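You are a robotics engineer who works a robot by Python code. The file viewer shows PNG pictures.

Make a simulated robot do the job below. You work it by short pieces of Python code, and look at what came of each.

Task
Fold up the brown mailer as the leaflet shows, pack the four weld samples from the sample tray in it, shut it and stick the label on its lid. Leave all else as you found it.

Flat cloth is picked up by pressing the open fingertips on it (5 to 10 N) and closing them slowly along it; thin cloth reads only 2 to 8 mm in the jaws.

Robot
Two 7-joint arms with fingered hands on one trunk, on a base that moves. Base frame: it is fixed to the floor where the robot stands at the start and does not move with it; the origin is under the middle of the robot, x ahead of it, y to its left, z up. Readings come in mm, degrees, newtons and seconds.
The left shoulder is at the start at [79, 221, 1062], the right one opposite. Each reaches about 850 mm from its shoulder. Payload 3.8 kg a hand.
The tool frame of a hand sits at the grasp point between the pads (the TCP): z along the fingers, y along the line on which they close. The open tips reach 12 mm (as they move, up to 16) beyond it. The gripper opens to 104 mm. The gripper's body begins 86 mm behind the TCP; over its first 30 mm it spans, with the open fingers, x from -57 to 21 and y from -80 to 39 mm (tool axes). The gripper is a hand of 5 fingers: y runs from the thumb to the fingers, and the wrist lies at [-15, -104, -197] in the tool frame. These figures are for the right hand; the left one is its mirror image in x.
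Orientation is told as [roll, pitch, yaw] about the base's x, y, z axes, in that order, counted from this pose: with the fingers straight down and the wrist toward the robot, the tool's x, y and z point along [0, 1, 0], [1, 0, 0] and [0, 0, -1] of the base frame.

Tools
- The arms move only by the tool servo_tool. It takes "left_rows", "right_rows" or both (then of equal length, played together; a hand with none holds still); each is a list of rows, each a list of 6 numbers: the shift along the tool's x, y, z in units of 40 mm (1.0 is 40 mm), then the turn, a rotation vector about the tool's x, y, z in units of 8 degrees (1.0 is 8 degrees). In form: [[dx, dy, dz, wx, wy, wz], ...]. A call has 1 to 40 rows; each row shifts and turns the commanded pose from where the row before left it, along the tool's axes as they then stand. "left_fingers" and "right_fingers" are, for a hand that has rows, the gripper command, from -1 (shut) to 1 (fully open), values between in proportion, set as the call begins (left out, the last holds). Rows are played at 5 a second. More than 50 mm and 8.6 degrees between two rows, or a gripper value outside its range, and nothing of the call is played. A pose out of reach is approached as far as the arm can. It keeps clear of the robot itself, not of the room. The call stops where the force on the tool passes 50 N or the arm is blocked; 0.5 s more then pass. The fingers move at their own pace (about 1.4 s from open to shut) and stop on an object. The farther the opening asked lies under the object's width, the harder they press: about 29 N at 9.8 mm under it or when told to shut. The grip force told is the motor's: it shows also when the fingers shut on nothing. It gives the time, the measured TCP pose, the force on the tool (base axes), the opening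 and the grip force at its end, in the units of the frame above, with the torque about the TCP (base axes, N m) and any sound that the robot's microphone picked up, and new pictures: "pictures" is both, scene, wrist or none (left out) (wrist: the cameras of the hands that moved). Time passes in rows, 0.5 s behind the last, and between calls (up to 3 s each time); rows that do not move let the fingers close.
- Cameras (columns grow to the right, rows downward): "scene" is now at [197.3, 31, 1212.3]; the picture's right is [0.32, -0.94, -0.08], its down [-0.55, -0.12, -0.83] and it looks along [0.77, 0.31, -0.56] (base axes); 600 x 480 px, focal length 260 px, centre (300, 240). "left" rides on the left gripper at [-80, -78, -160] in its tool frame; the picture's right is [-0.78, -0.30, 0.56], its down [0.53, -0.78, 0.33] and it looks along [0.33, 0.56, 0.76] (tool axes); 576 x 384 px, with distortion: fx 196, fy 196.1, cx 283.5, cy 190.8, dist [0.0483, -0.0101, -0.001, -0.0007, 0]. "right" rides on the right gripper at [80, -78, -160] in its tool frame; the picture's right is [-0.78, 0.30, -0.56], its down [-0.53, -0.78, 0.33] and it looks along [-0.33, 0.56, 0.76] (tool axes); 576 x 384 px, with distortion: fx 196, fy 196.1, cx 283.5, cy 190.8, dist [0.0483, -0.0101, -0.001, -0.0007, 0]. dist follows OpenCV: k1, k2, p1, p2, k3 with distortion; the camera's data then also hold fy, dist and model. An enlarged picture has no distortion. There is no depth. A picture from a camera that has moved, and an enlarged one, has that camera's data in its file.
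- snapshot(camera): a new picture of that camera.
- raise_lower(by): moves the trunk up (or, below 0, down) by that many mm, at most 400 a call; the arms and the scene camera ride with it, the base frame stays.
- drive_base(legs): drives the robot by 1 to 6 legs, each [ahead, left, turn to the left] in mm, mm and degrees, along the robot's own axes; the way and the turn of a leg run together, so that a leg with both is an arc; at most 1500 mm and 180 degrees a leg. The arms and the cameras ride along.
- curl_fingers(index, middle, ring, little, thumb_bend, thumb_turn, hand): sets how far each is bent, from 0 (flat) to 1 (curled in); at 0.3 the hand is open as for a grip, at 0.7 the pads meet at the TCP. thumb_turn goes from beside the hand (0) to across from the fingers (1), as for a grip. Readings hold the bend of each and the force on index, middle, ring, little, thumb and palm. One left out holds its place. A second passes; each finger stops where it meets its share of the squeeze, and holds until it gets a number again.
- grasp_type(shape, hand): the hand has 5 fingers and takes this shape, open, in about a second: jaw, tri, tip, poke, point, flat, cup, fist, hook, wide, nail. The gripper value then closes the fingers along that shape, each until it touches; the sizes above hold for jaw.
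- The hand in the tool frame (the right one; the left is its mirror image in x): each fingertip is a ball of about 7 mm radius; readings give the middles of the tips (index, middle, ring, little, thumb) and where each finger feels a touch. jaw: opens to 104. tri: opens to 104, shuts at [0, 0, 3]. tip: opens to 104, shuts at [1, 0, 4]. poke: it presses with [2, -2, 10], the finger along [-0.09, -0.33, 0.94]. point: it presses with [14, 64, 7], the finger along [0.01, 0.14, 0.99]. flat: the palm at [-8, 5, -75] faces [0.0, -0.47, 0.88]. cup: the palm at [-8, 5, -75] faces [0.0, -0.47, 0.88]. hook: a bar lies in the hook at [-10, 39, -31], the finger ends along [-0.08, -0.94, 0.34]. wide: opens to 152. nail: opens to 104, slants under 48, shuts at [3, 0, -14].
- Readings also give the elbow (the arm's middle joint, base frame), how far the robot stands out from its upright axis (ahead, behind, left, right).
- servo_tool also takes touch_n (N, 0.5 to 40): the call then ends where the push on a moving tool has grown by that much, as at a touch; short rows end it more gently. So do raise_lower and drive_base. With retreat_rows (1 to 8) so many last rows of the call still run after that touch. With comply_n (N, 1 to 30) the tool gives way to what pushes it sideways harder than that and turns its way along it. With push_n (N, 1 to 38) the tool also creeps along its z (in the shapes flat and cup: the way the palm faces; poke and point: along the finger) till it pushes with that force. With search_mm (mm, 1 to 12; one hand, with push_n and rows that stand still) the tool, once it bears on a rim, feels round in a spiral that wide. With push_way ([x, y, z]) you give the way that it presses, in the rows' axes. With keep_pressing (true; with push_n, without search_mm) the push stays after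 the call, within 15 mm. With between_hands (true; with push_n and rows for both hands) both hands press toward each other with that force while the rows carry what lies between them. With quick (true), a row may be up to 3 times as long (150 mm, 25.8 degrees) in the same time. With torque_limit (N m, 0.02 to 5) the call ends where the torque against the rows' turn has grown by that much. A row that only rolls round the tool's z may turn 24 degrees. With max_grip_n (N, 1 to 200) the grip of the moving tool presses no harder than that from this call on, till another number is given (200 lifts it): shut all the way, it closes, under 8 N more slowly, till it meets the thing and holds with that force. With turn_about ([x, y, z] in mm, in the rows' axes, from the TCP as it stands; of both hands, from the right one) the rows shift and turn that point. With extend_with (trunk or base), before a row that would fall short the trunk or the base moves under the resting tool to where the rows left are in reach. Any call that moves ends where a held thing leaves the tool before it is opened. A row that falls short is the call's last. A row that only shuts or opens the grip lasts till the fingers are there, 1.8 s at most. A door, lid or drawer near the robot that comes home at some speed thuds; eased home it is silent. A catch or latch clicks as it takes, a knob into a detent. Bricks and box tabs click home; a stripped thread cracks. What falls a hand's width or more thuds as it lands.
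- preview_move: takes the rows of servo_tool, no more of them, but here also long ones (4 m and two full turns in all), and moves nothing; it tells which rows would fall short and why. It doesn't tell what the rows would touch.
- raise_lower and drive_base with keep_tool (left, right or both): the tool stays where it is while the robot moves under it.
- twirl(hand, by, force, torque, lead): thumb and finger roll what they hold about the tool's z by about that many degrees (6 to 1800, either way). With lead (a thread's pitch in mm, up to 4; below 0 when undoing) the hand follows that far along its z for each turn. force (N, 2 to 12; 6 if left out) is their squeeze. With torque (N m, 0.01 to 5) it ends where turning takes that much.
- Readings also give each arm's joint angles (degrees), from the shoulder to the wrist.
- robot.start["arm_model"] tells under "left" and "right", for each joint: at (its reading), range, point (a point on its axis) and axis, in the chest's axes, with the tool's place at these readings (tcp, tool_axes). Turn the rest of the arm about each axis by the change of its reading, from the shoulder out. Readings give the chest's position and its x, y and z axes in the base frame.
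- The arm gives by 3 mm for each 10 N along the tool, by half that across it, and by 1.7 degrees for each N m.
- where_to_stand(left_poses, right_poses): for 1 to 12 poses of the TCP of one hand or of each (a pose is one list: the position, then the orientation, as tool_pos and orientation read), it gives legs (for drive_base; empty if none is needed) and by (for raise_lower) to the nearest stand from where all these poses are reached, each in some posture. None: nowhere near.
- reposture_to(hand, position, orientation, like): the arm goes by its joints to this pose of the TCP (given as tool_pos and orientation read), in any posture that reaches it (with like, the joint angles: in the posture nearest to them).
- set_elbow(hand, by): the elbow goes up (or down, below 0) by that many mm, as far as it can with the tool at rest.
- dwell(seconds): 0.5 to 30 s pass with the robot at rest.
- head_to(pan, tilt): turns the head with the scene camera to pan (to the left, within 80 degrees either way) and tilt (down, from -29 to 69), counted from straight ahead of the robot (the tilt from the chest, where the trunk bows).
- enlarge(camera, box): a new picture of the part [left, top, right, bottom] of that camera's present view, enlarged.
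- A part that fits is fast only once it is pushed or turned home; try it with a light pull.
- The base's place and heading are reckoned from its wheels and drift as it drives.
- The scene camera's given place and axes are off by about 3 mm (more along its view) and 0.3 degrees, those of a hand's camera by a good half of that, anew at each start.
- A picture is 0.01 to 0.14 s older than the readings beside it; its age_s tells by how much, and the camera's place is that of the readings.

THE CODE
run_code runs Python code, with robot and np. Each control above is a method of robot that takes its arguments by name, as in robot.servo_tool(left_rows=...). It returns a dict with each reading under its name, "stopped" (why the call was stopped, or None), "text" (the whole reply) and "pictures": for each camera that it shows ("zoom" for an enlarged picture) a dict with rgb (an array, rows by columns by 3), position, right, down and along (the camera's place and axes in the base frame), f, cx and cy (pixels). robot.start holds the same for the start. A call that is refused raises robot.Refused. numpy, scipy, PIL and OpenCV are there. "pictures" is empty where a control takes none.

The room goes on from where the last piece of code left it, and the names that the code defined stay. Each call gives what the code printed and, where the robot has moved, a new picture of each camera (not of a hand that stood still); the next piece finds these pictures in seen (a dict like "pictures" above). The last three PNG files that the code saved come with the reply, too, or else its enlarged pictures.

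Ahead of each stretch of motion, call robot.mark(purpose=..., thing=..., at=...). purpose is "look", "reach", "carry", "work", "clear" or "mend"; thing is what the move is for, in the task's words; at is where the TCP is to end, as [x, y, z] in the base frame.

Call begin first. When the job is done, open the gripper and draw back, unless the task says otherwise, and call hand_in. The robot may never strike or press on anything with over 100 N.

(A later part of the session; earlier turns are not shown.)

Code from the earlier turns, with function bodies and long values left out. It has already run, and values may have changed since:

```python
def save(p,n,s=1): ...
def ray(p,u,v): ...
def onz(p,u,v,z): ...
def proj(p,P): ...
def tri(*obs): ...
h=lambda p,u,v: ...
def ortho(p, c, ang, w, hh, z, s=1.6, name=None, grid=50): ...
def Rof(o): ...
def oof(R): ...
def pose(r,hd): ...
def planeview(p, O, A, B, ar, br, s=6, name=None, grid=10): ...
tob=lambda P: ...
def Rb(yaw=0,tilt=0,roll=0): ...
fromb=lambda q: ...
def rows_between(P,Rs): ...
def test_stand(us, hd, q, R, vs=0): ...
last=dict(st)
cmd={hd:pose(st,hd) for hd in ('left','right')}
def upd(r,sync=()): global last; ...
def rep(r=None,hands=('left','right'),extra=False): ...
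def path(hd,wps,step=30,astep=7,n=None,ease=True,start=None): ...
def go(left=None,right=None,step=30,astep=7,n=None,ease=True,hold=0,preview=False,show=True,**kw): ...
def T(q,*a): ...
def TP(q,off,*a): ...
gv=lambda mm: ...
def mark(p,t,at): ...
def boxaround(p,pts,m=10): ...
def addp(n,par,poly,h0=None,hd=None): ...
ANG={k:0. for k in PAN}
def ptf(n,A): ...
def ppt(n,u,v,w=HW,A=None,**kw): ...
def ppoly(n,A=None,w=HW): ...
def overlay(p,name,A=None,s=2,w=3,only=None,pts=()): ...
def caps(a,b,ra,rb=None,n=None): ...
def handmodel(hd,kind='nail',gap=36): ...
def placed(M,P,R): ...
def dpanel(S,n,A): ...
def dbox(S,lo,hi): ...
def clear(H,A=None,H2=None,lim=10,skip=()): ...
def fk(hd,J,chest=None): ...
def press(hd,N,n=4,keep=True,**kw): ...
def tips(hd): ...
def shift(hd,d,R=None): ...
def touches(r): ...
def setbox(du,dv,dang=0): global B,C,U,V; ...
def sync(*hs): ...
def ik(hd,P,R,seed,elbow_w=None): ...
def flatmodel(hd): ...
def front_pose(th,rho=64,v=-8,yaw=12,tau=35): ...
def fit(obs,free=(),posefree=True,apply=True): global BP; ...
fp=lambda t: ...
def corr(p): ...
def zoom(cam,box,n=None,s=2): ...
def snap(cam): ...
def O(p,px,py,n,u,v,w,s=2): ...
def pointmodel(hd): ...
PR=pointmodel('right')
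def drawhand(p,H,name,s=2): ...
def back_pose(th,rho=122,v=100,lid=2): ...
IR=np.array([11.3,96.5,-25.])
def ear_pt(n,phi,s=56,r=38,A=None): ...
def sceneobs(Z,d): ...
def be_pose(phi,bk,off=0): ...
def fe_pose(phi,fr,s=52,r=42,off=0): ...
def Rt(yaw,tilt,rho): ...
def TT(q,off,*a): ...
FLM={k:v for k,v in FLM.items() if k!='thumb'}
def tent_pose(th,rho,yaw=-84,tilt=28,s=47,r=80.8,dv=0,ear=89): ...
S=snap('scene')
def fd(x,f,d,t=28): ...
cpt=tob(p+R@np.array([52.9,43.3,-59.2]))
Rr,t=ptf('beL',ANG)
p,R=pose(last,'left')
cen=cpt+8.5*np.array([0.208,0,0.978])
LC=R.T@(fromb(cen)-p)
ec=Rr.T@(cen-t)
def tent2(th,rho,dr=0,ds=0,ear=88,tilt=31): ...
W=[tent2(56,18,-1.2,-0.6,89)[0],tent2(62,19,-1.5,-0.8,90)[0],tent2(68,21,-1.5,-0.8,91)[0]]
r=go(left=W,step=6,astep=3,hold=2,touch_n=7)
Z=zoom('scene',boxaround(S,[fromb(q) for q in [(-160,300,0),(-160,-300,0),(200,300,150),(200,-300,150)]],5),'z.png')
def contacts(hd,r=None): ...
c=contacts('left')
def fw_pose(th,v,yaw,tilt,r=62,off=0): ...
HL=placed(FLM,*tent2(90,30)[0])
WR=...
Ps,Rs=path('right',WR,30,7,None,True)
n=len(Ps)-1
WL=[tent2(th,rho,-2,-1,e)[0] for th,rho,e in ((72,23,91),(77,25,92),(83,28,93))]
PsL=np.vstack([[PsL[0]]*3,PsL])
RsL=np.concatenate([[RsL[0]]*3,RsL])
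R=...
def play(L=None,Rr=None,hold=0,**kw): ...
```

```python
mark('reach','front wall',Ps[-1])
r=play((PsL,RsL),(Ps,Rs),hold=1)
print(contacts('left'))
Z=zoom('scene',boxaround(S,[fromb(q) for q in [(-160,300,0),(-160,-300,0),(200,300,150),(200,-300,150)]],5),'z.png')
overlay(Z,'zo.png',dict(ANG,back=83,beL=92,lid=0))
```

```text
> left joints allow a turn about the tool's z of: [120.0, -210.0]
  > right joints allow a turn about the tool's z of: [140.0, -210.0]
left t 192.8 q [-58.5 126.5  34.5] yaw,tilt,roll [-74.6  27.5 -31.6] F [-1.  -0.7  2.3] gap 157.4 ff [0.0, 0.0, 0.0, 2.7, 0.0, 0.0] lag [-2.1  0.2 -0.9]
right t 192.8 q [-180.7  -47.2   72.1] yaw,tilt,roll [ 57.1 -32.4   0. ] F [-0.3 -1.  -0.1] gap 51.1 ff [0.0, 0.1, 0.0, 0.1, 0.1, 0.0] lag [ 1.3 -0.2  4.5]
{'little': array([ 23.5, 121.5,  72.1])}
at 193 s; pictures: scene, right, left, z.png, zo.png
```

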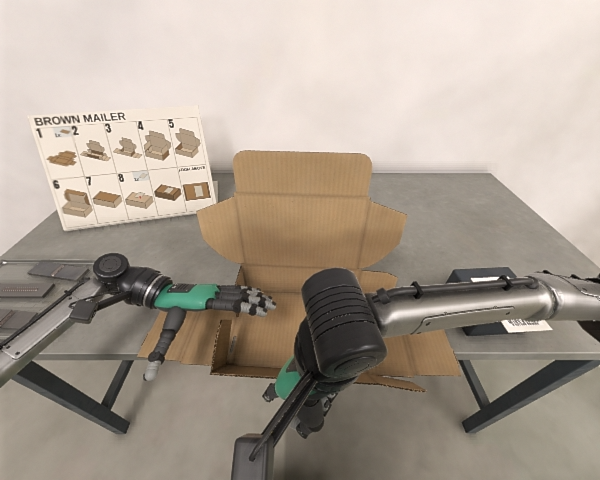

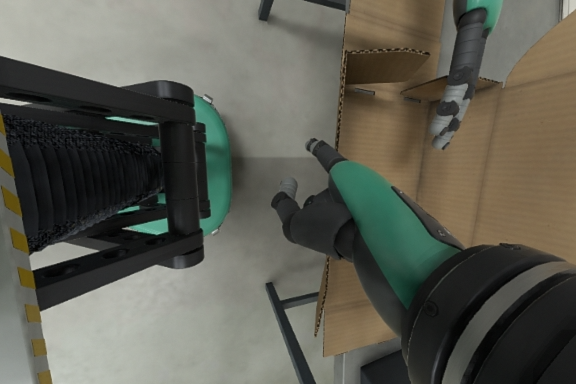

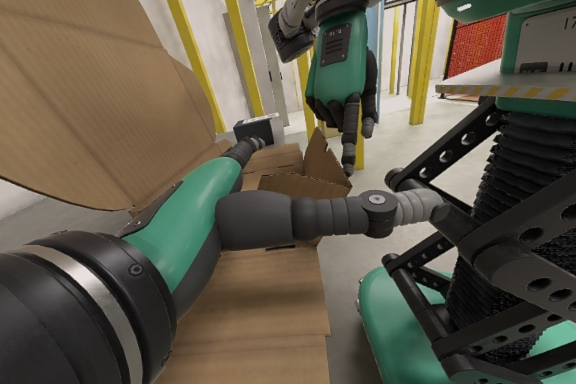

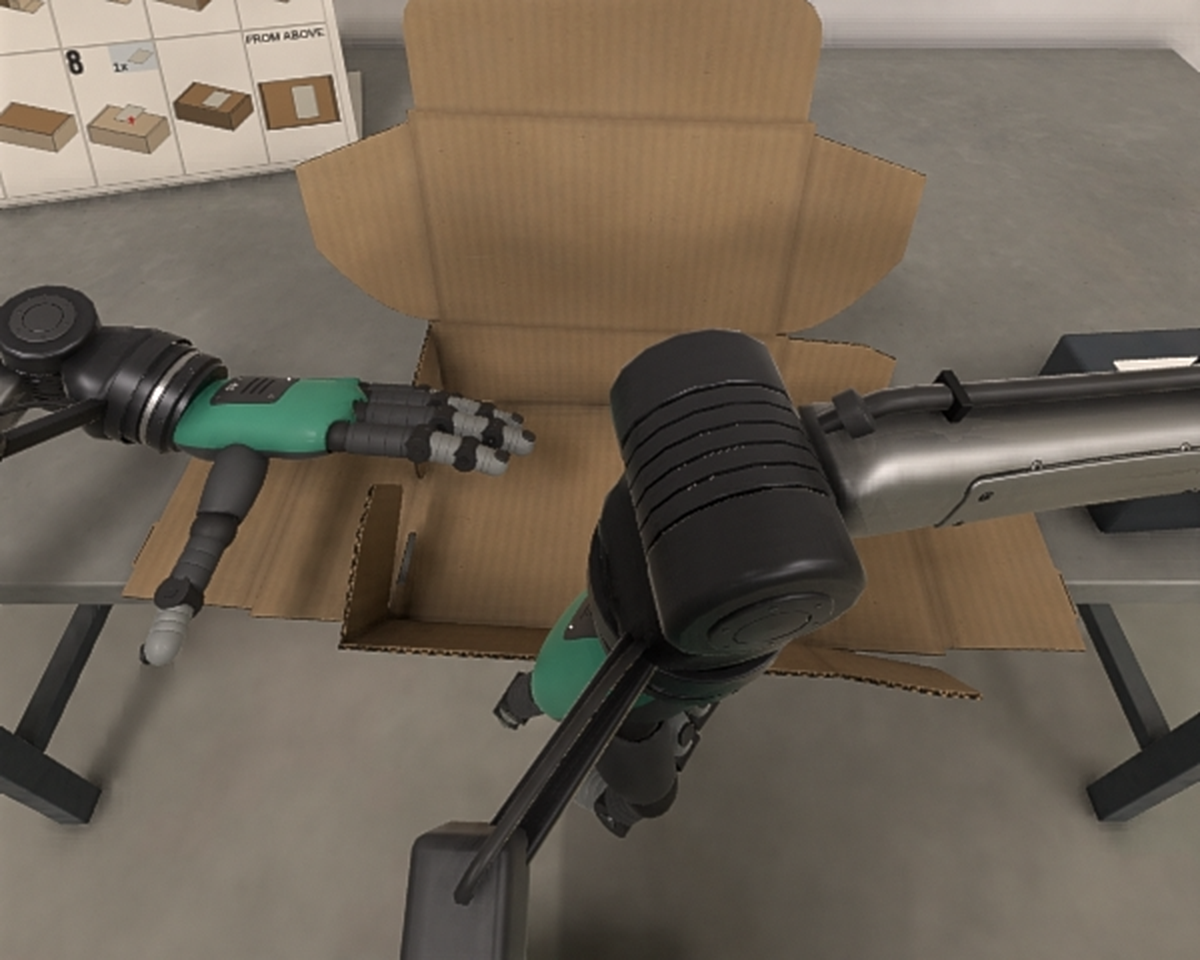

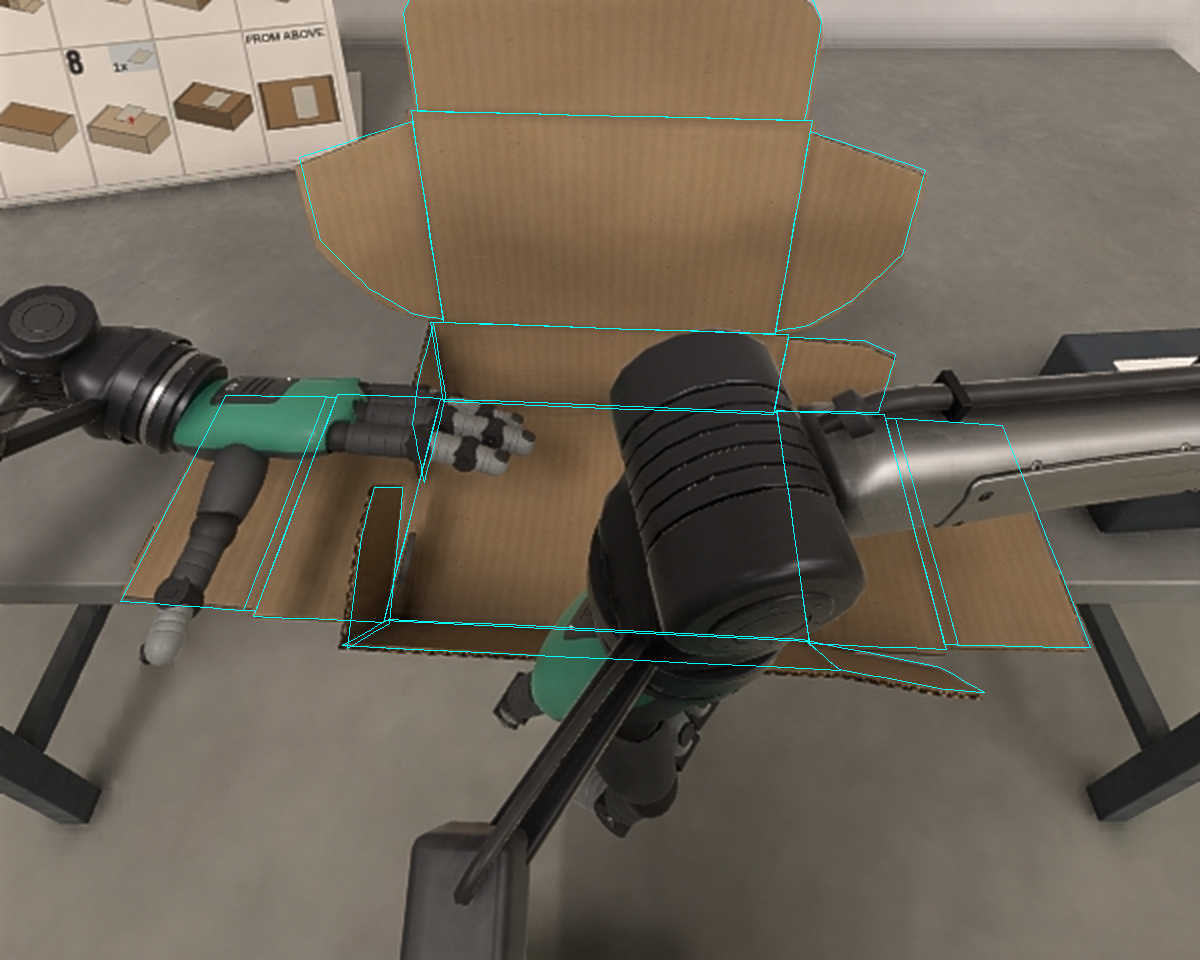

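```python
sync('right')
W=[tent2(88,29,-2,-1,94)[0],tent2(93,30,-2.5,-1,95)[0],tent2(95,30,-5,-3,95)[0]]
mark('work','back wall by its left ear',W[0][0])
r=go(left=W,step=3,astep=3,ease=False,touch_n=6)
print(contacts('left'))
Zr=zoom('right',[300,0,540,160],'zr.png'); overlay(Zr,'zro.png',dict(ANG,back=90,beL=94,lid=0))
```

```text
STOPPED stopped in row 8 (left hand): the force on the tool changed by as much as was asked; the commanded pose now lies on the row's line, as far along as the tool got
  > left joints allow a turn about the tool's z of: [120.0, -210.0]
  > stopped in row 8 (left hand): the force on the tool changed by as much as was asked; the commanded pose now lies on the row's line, as far along as the tool got
left t 195.7 q [-72.  123.5  23.6] yaw,tilt,roll [-73.7  26.9 -33.3] F [-1.5 -0.9  0.8] gap 156.8 ff [0.2, 0.1, 0.0, 1.1, 0.0, 0.0] lag [0. 0. 0.]
{'little': array([ 16.3, 124.8,  61.1])}
at 196 s; pictures: scene, left, zr.png, zro.png
```

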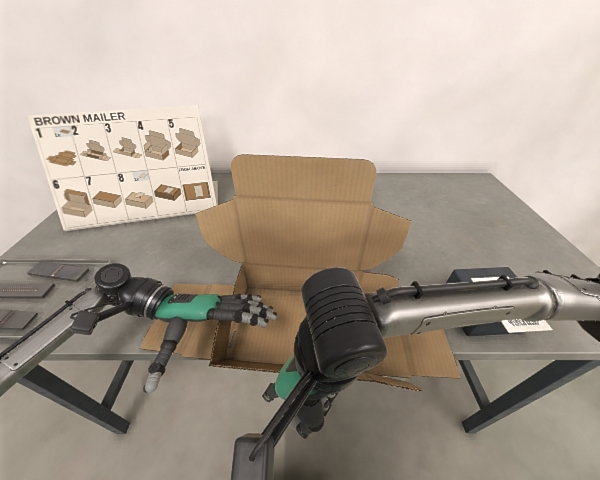

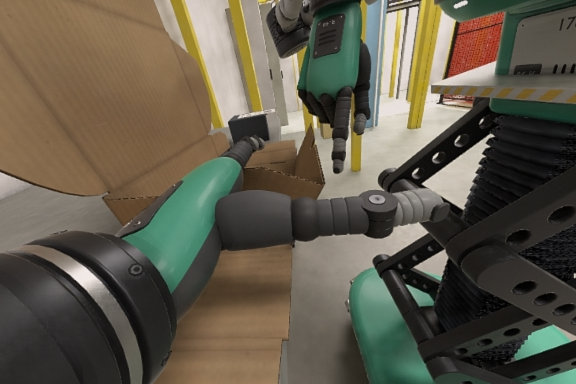

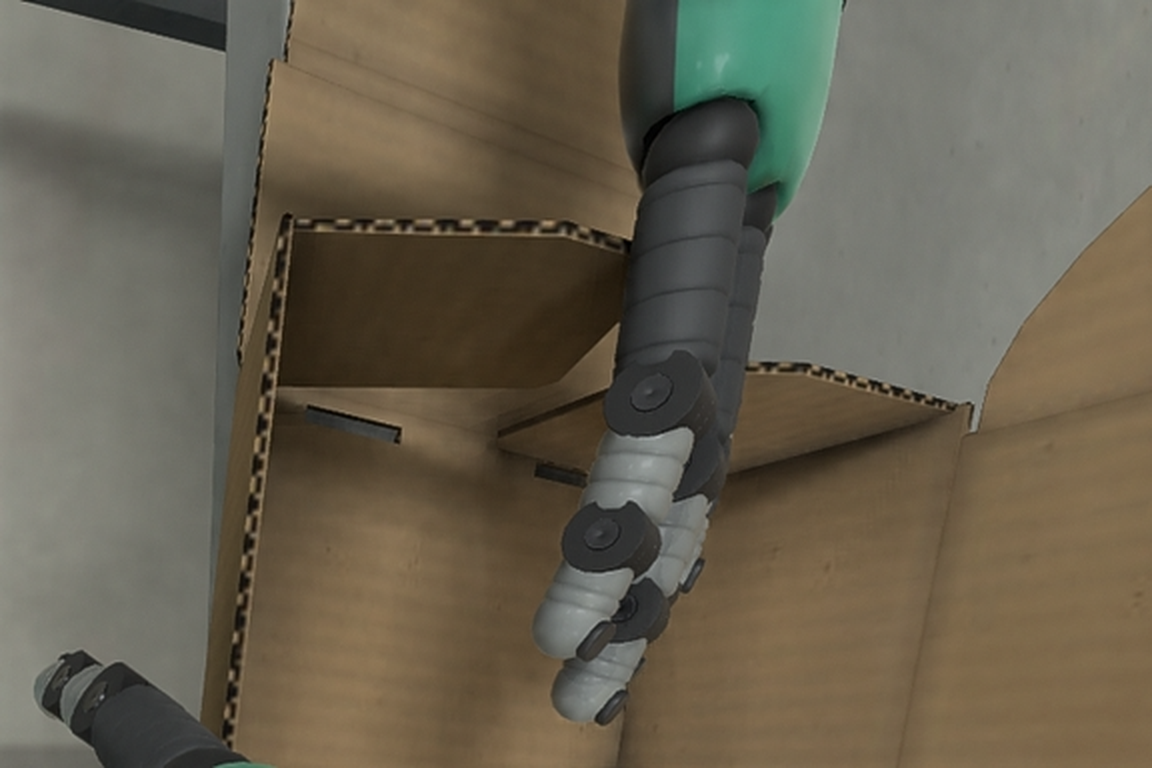

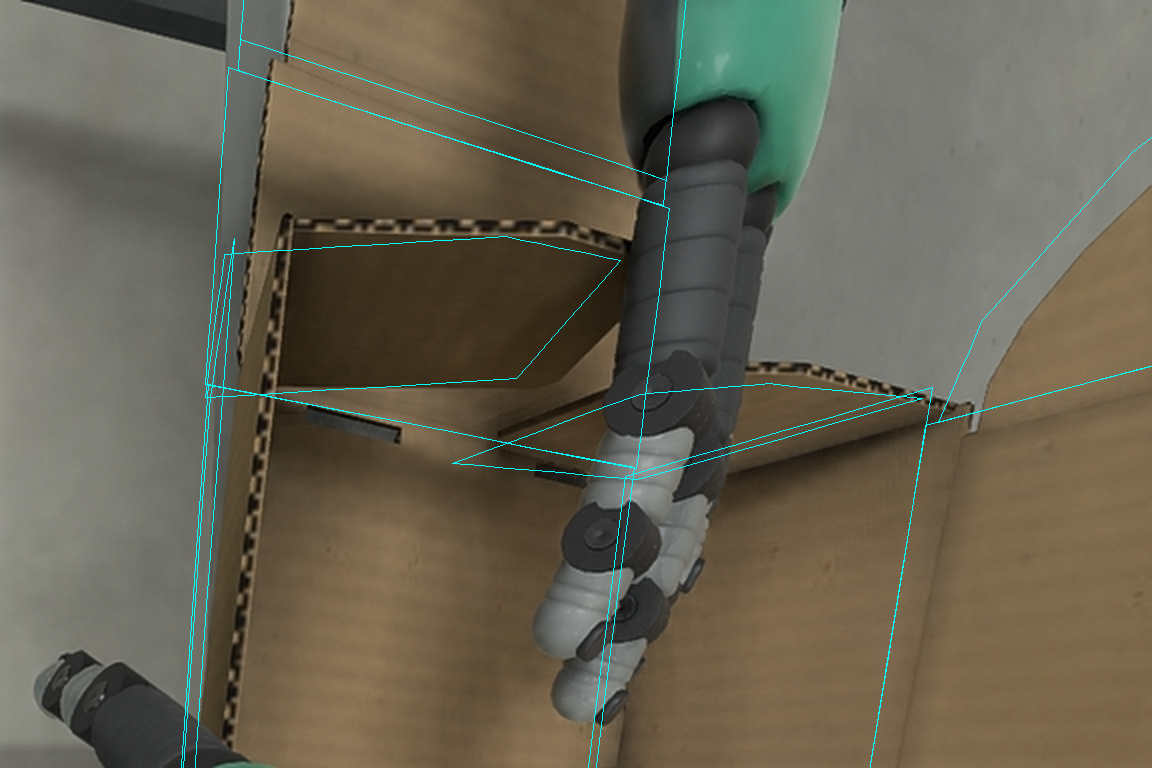

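```python
Z=zoom('scene',boxaround(S,[fromb(q) for q in [(-160,300,0),(-160,-300,0),(200,300,150),(200,-300,150)]],5),'z.png')
Zr2=zoom('right',[280,0,576,384],'zr2.png')
Zl=zoom('left',[80,100,380,384],'zl.png')
```

```text
at 197 s; pictures: z.png, zr2.png, zl.png
```

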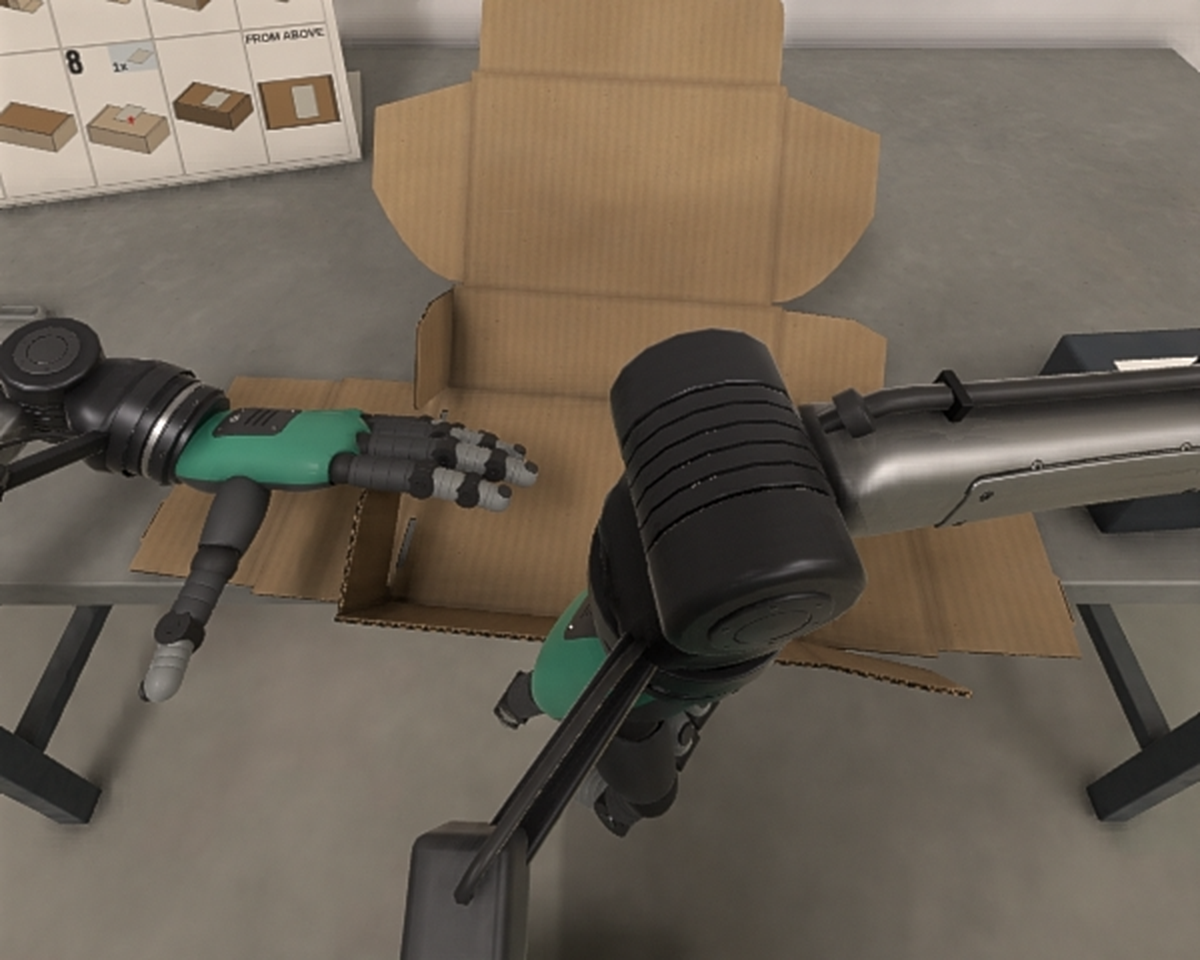

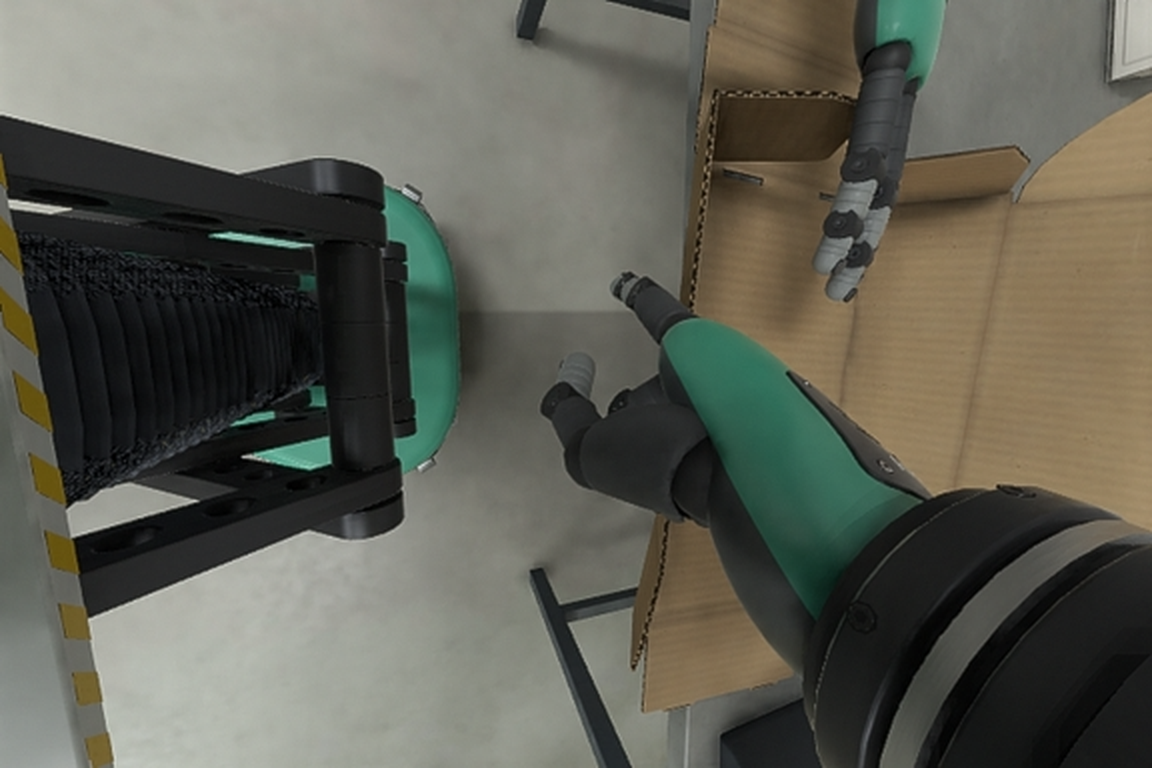

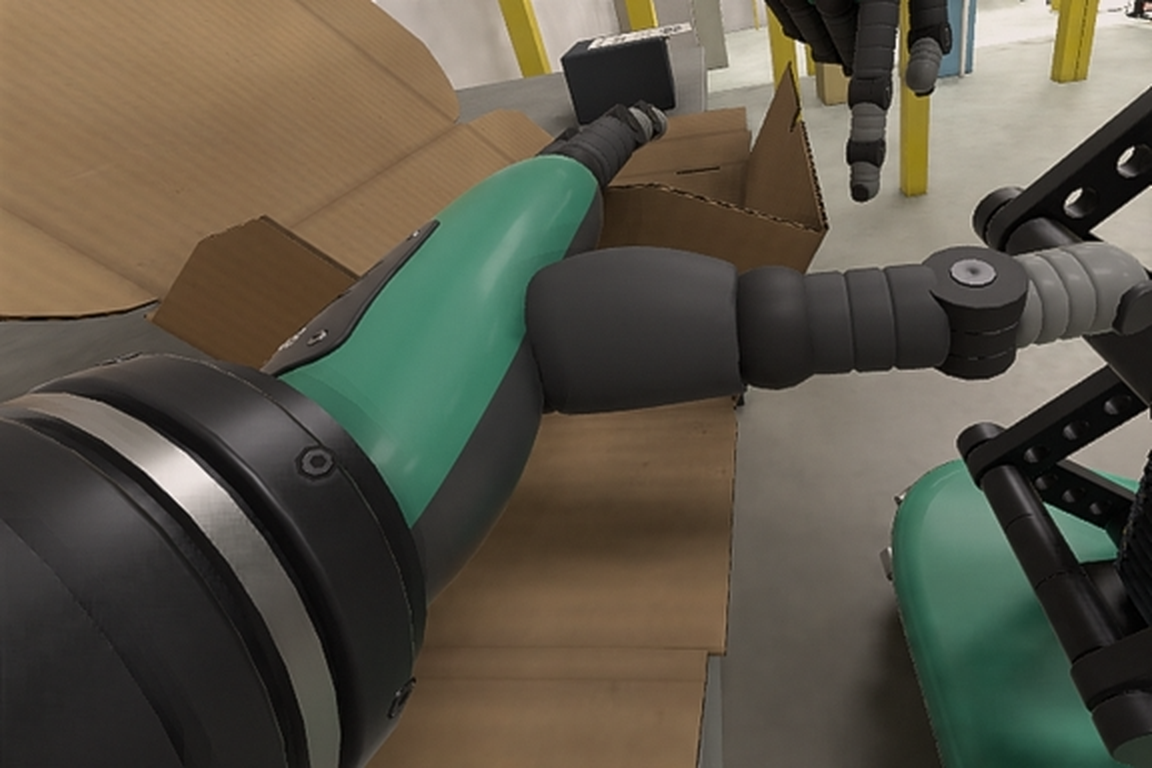

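```python
obs=[(Z,131,570,2,'siL',-76.5,286,3),(Z,234,377,2,'siL',76.5,286,3),(Z,1081,657,2,'siR',-76.5,-286,3),(Z,251,594,2,'soL',-81.4,202.6,3),(Z,938,657,2,'soR',-81.4,-202.6,3),
 (Z,336,619,2,'front',-158.4,122.1,1.5),(Z,972,694,2,'feR',-140,-198.6,1.5),
 (Z,416,322,2,'beL',140,198.6,1.5),(Z,431,299,2,'beL',152.9,173.8,1.5),(Z,886,338,2,'beR',140,-198.6,3),(Z,856,319,2,'beR',152.9,-173.8,3),
 (Z,376,107,2,'leL',287,182.7,3),(Z,470,83,2,'leL',309.8,113.2,3),(Z,879,135,2,'leR',287,-182.7,3),(Z,788,97,2,'leR',309.8,-113.2,3),
 (Zr2,1017,147,2,'beL',140,198.6,1.5),(Zr2,1029,160,2,'beL',152.9,173.8,1.5),(Zr2,716,92,2,'front',-158.4,122.1,1.5),(Zr2,825,94,2,'feL',-152.9,173.8,1.5),(Zr2,643,711,2,'siR',-76.5,-286,3),
 (Zl,263,216,2,'beL',140,198.6,1.5),(Zl,200,240,2,'beL',152.9,173.8,1.5),(Zl,828,228,2,'front',-158.4,122.1,1.5),(Zl,660,185,2,'feL',-152.9,173.8,1.5),(Zl,724,655,2,'soL',-81.4,202.6,3)]
fit(obs,('back','beL','beR','front','feL','feR','lid','leL','leR'))
overlay(Z,'zo.png'); overlay(Zr2,'zro.png')
rep()
```

```text
pose [-143.7   -2.2   -5.1] {'back': np.float64(50.9), 'beL': np.float64(89.6), 'beR': np.float64(-1.2), 'front': np.float64(60.2), 'feL': np.float64(90.6), 'feR': np.float64(-6.3), 'lid': np.float64(3.7), 'leL': np.float64(0.0), 'leR': np.float64(-7.9)} res [2.8 1.4 2.5 1.5 1.2 2.1 0.2 3.7 2.3 0.9 1.8 1.7 0.8 0.9 1.5 2.  1.4 1.7 1.  1.8 3.6 3.2 0.9 2.3 2.6]
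STOPPED stopped in row 8 (left hand): the force on the tool changed by as much as was asked; the commanded pose now lies on the row's line, as far along as the tool got
  > left joints allow a turn about the tool's z of: [120.0, -210.0]
  > stopped in row 8 (left hand): the force on the tool changed by as much as was asked; the commanded pose now lies on the row's line, as far along as the tool got
left t 195.7 q [-82.1 118.4  23.6] yaw,tilt,roll [-71.4  26.9 -33.3] F [-1.5 -0.9  0.8] gap 156.8 ff [0.2, 0.1, 0.0, 1.1, 0.0, 0.0] lag [0. 0. 0.]
right t 195.7 q [-183.4  -56.7   72.1] yaw,tilt,roll [ 59.3 -32.4   0. ] F [-0.2 -1.2  0.7] gap 51.1 ff [0.0, 0.0, 0.0, 0.0, 0.0, 0.0] lag [-0.4  0.1  0. ]
at 197 s; pictures: zo.png, zro.png
```

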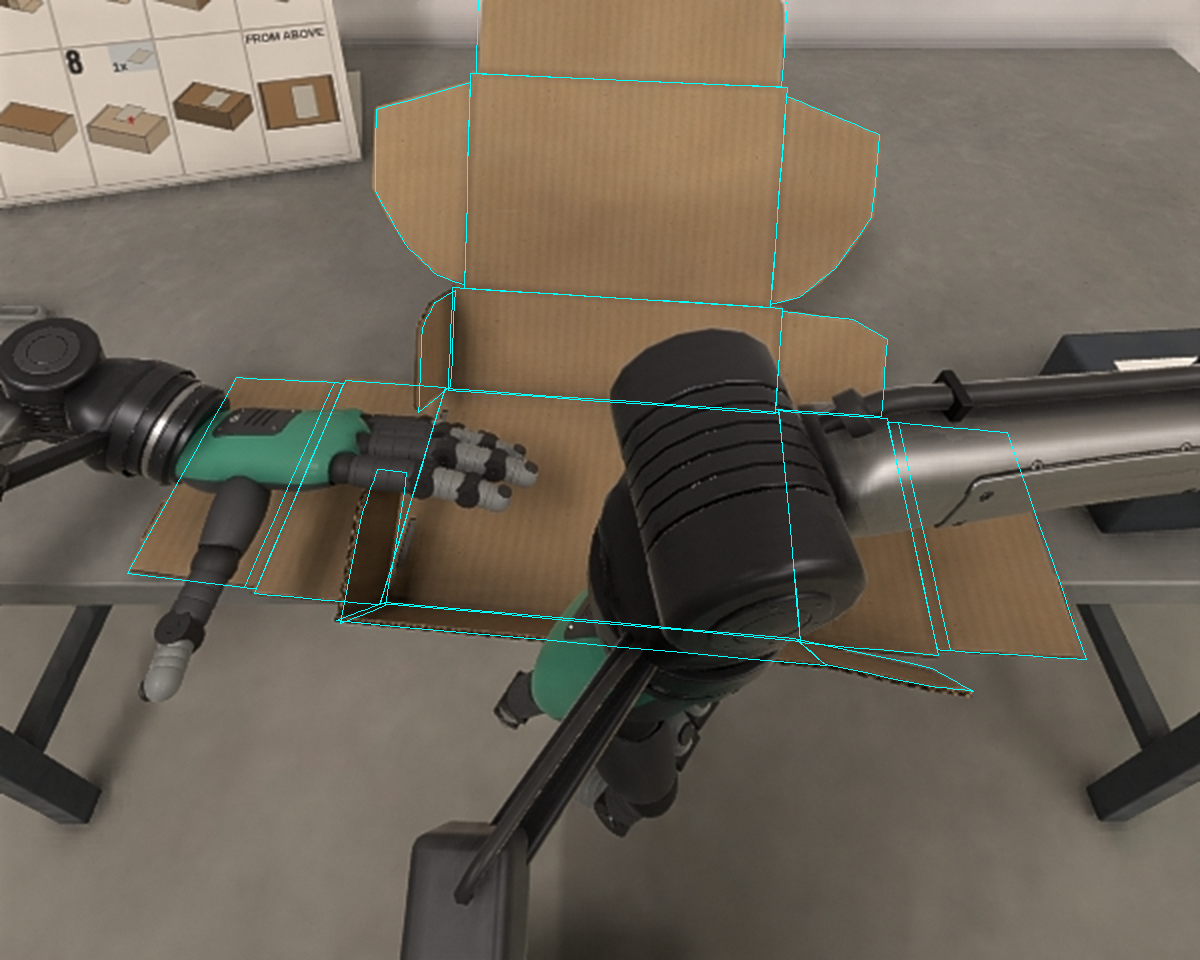

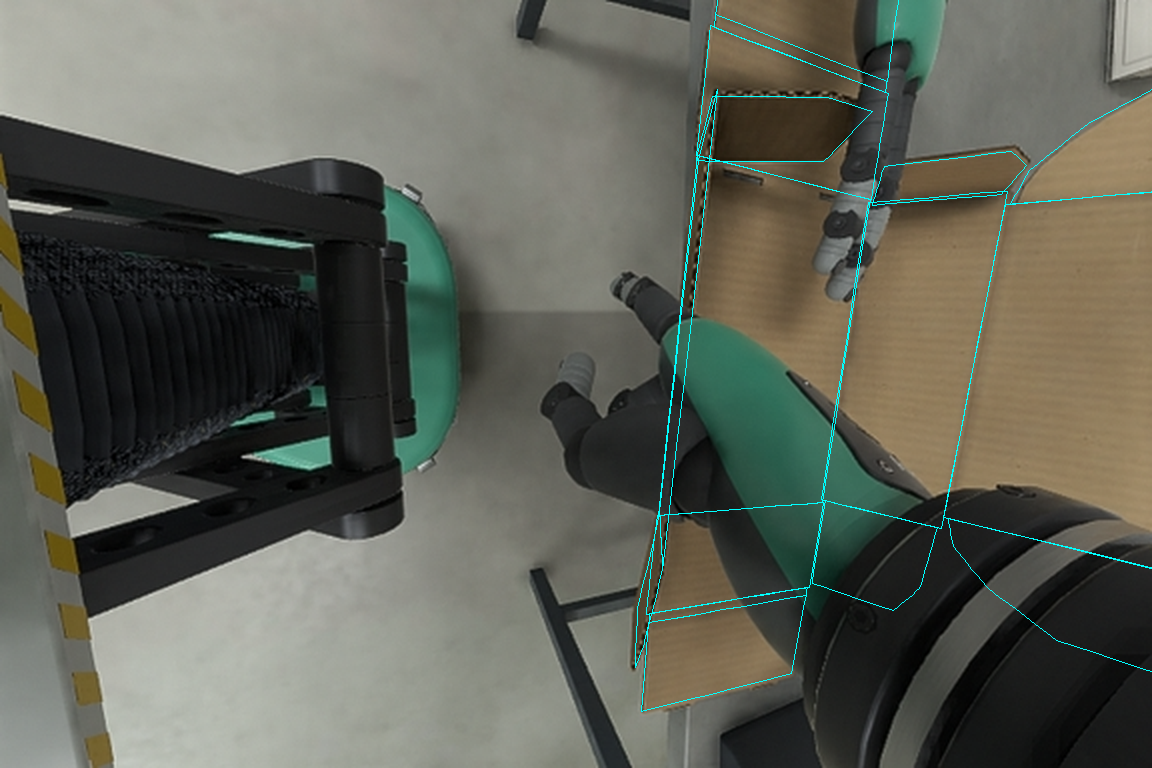

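```python
FLM['index']=np.vstack([caps(fd(-9,-8,-82),fd(-10,33,-80),10,9.3),caps(fd(-10,33,-80),(-10.8,96.2,-25),9,7)])
FLM['others']=np.vstack([np.vstack([caps(fd(x0,f0,-82),fd((x0+t_[0])/2,f0+l,-81),10,9),caps(fd((x0+t_[0])/2,f0+l,-81),t_,9,7)]) for x0,f0,l,t_ in ((10,-2,45,(11.1,108.2,-19.2)),(30,-6,41,(32.6,98.2,-24.2)),(49,-20,35,(54.5,75.7,-36.2)))])
def tent3(th,rho,r=81.3,s=43,ear=90,tilt=31,yaw=-90):
    A=dict(ANG,back=th,beL=ear,lid=0)
    return TT(ppt('beL',80.4+r,122.1+s,1.5,A),LC,yaw,tilt,-rho),A
W1=[TT((12,123,104),LC,-90,31,-30),TT((50,123,118),LC,-90,31,-30),TT((98,123,111),LC,-90,31,-31),tent3(51,31,r=87)[0]]
Ps,Rs=path('left',W1,20,7,None,True)
HR=placed(PR,*pose(last,'right'))
for P,R in zip(Ps,Rs): print(tob(P+R@LC).round(),clear(placed(FLM,P,R),ANG,HR,lim=8))
seq=((52,30,80.8),(60,25,80.3),(68,21,80.3),(76,19,80.3),(84,18,80.3))
for th,rho,rr in seq:
    (P,R),A=tent3(th,rho,r=rr); print(th,tob(P+R@LC).round(),clear(placed(FLM,P,R),A,HR,lim=8))
mark('mend','back wall by its left ear',W1[-1][0])
r=go(left=W1,step=22)
W=[tent3(th,rho,r=rr)[0] for th,rho,rr in seq]
mark('work','back wall by its left ear',W[-1][0])
r=go(left=W,step=7,astep=3,hold=1,touch_n=8)
print(contacts('left'))
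Z=zoom('scene',boxaround(S,[fromb(q) for q in [(-160,300,0),(-160,-300,0),(200,300,150),(200,-300,150)]],5),'z.png')
overlay(Z,'zo.png',dict(ANG,back=84,lid=0))
Zr=zoom('right',[300,0,540,160],'zr.png'); overlay(Zr,'zro.png',dict(ANG,back=84,lid=0))
```

```text
[  3. 115.  69.] [(-3, 'others', 'feL'), (-2, 'index', 'feL'), (5, 'palm', 'feL')]
[  5. 117.  77.] [(3, 'others', 'feL'), (5, 'index', 'feL')]
[  9. 121.  93.] []
[ 18. 123. 106.] []
[ 34. 123. 112.] []
[ 51. 123. 118.] []
[ 69. 123. 115.] []
[ 87. 123. 113.] []
[100. 123. 105.] []
[102. 122.  96.] [(3, 'others', 'beL')]
52 [ 96. 122.  92.] [(-2, 'others', 'beL')]
60 [ 83. 122.  92.] [(-3, 'others', 'beL')]
68 [ 71. 122.  92.] [(-3, 'others', 'beL')]
76 [ 58. 122.  90.] [(-3, 'others', 'beL')]
84 [ 46. 122.  86.] [(-3, 'others', 'beL')]
  > left joints allow a turn about the tool's z of: [40.0, -230.0]
left t 199.3 q [ 12.5 129.2  51.5] yaw,tilt,roll [-72.4  25.7 -35.8] F [-0.2  0.3 -0.1] gap 157.5 ff [0.0, 0.1, 0.0, 0.1, 0.0, 0.1] lag [ 2.6 -0.4  1.6]
  > left joints allow a turn about the tool's z of: [120.0, -220.0]
left t 202.3 q [-31.8 128.7  24.3] yaw,tilt,roll [-78.9  29.2 -21.7] F [-1.5  0.6  2.7] gap 157.5 ff [0.1, 0.0, 0.0, 2.7, 0.1, 0.0] lag [3.1 0.1 0.1]
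{'little': array([ 42.4, 124.1,  74.3])}
at 202 s; pictures: scene, left, zo.png, zr.png, zro.png
```

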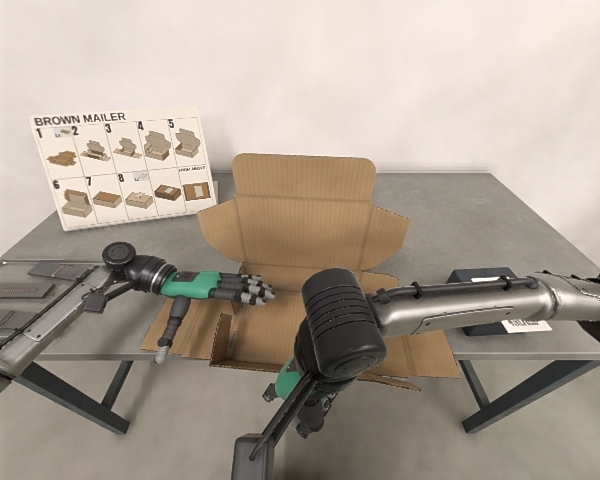

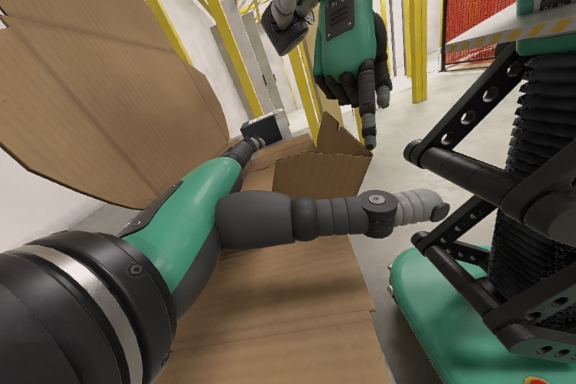

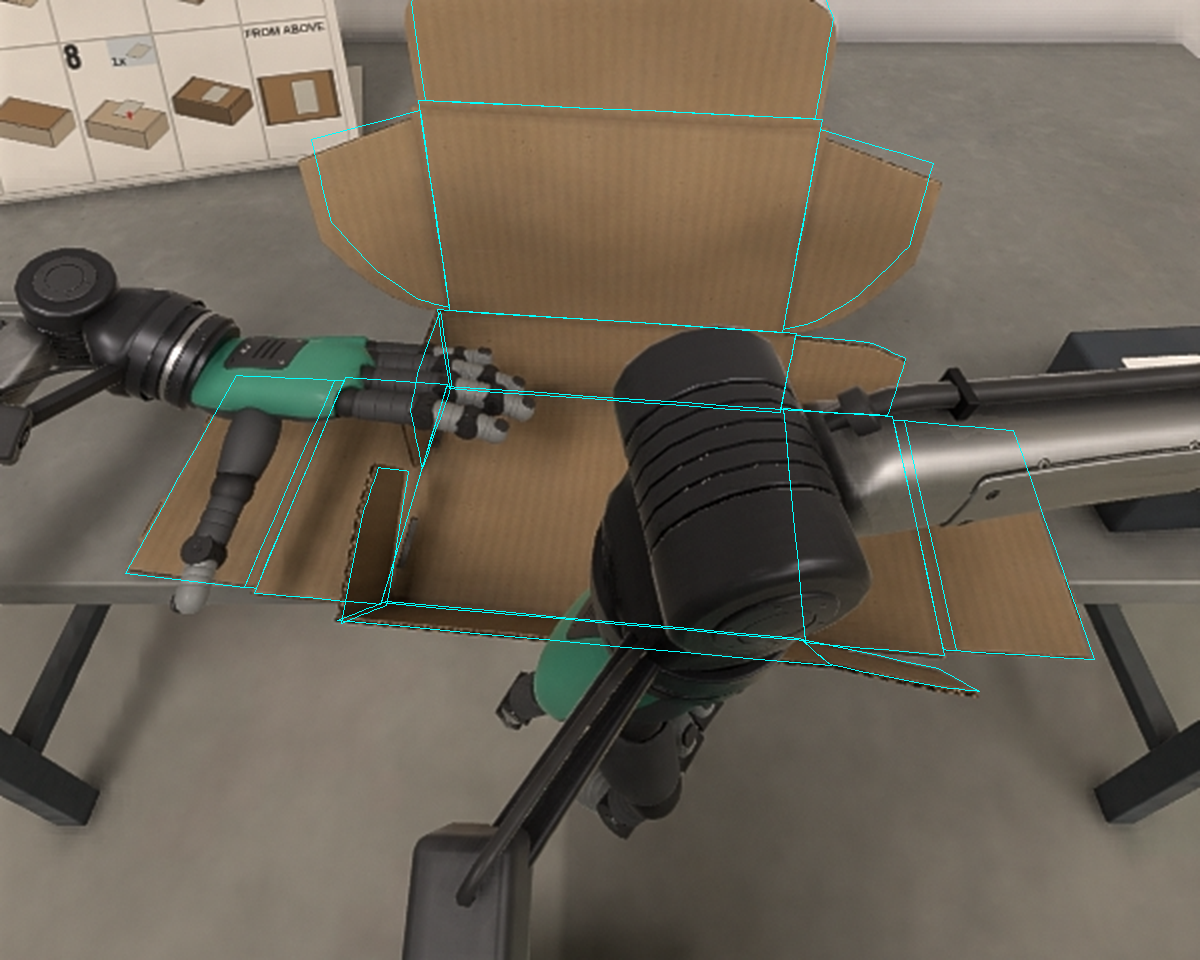

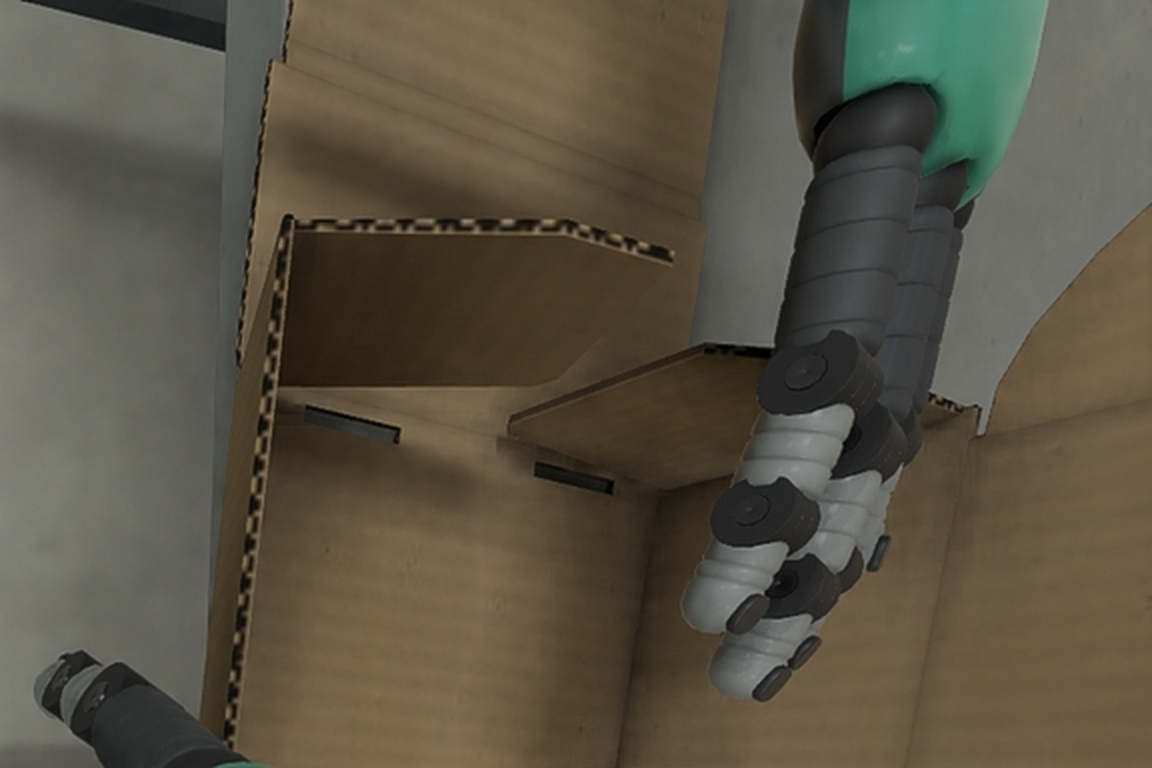

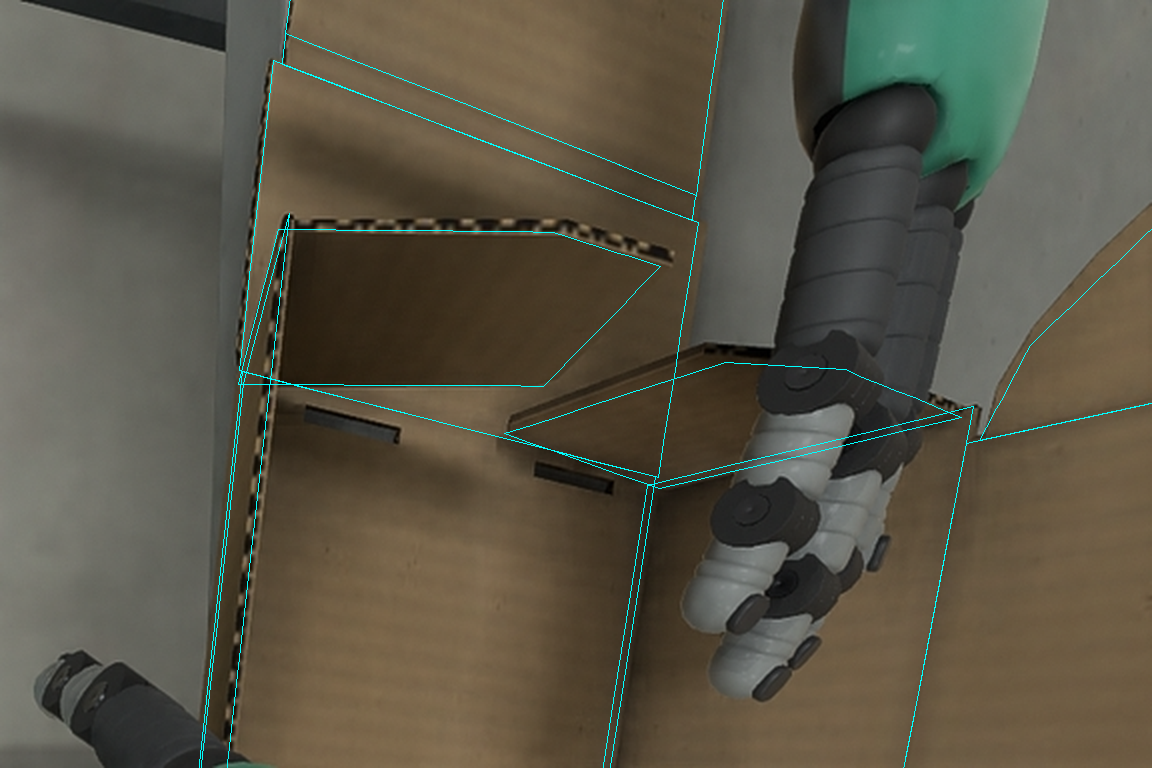

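```python
mark('work','back wall by its left ear',cmd['left'][0])
r=go(left=[shift('left',(-3.5,-6,-1.5)),shift('left',(-5.5,-9,-3.5))],step=4,ease=False)
def pressdown(hd,N,n=4,**kw):
    R=cmd[hd][1]; return press(hd,N,n,push_way=list(R.T@np.array([0,0,-1.])),**kw)
r=pressdown('left',11,5); print(contacts('left'))
Zr=zoom('right',[300,0,540,160],'zr.png'); overlay(Zr,'zro.png',dict(ANG,back=90,beL=100,lid=0))
```

```text
> left joints allow a turn about the tool's z of: [120.0, -220.0]
left t 203.4 q [-36.4 121.3  20.5] yaw,tilt,roll [-78.9  29.1 -21.7] F [-0.7  0.4  1.8] gap 157.5 ff [0.1, 0.1, 0.0, 2.4, 0.0, 0.0] lag [ 2.3 -1.5  0.4]
  > left joints allow a turn about the tool's z of: [120.0, -220.0]
left t 205.0 q [-37.6 120.2  18. ] yaw,tilt,roll [-80.   29.7 -19.7] F [-1.8 -0.  12.7] gap 157.5 ff [0.0, 0.0, 0.0, 12.3, 0.0, 0.0] lag [0. 0. 0.]
{'little': array([ 36.1, 117.5,  71.4])}
at 205 s; pictures: scene, left, zr.png, zro.png
```

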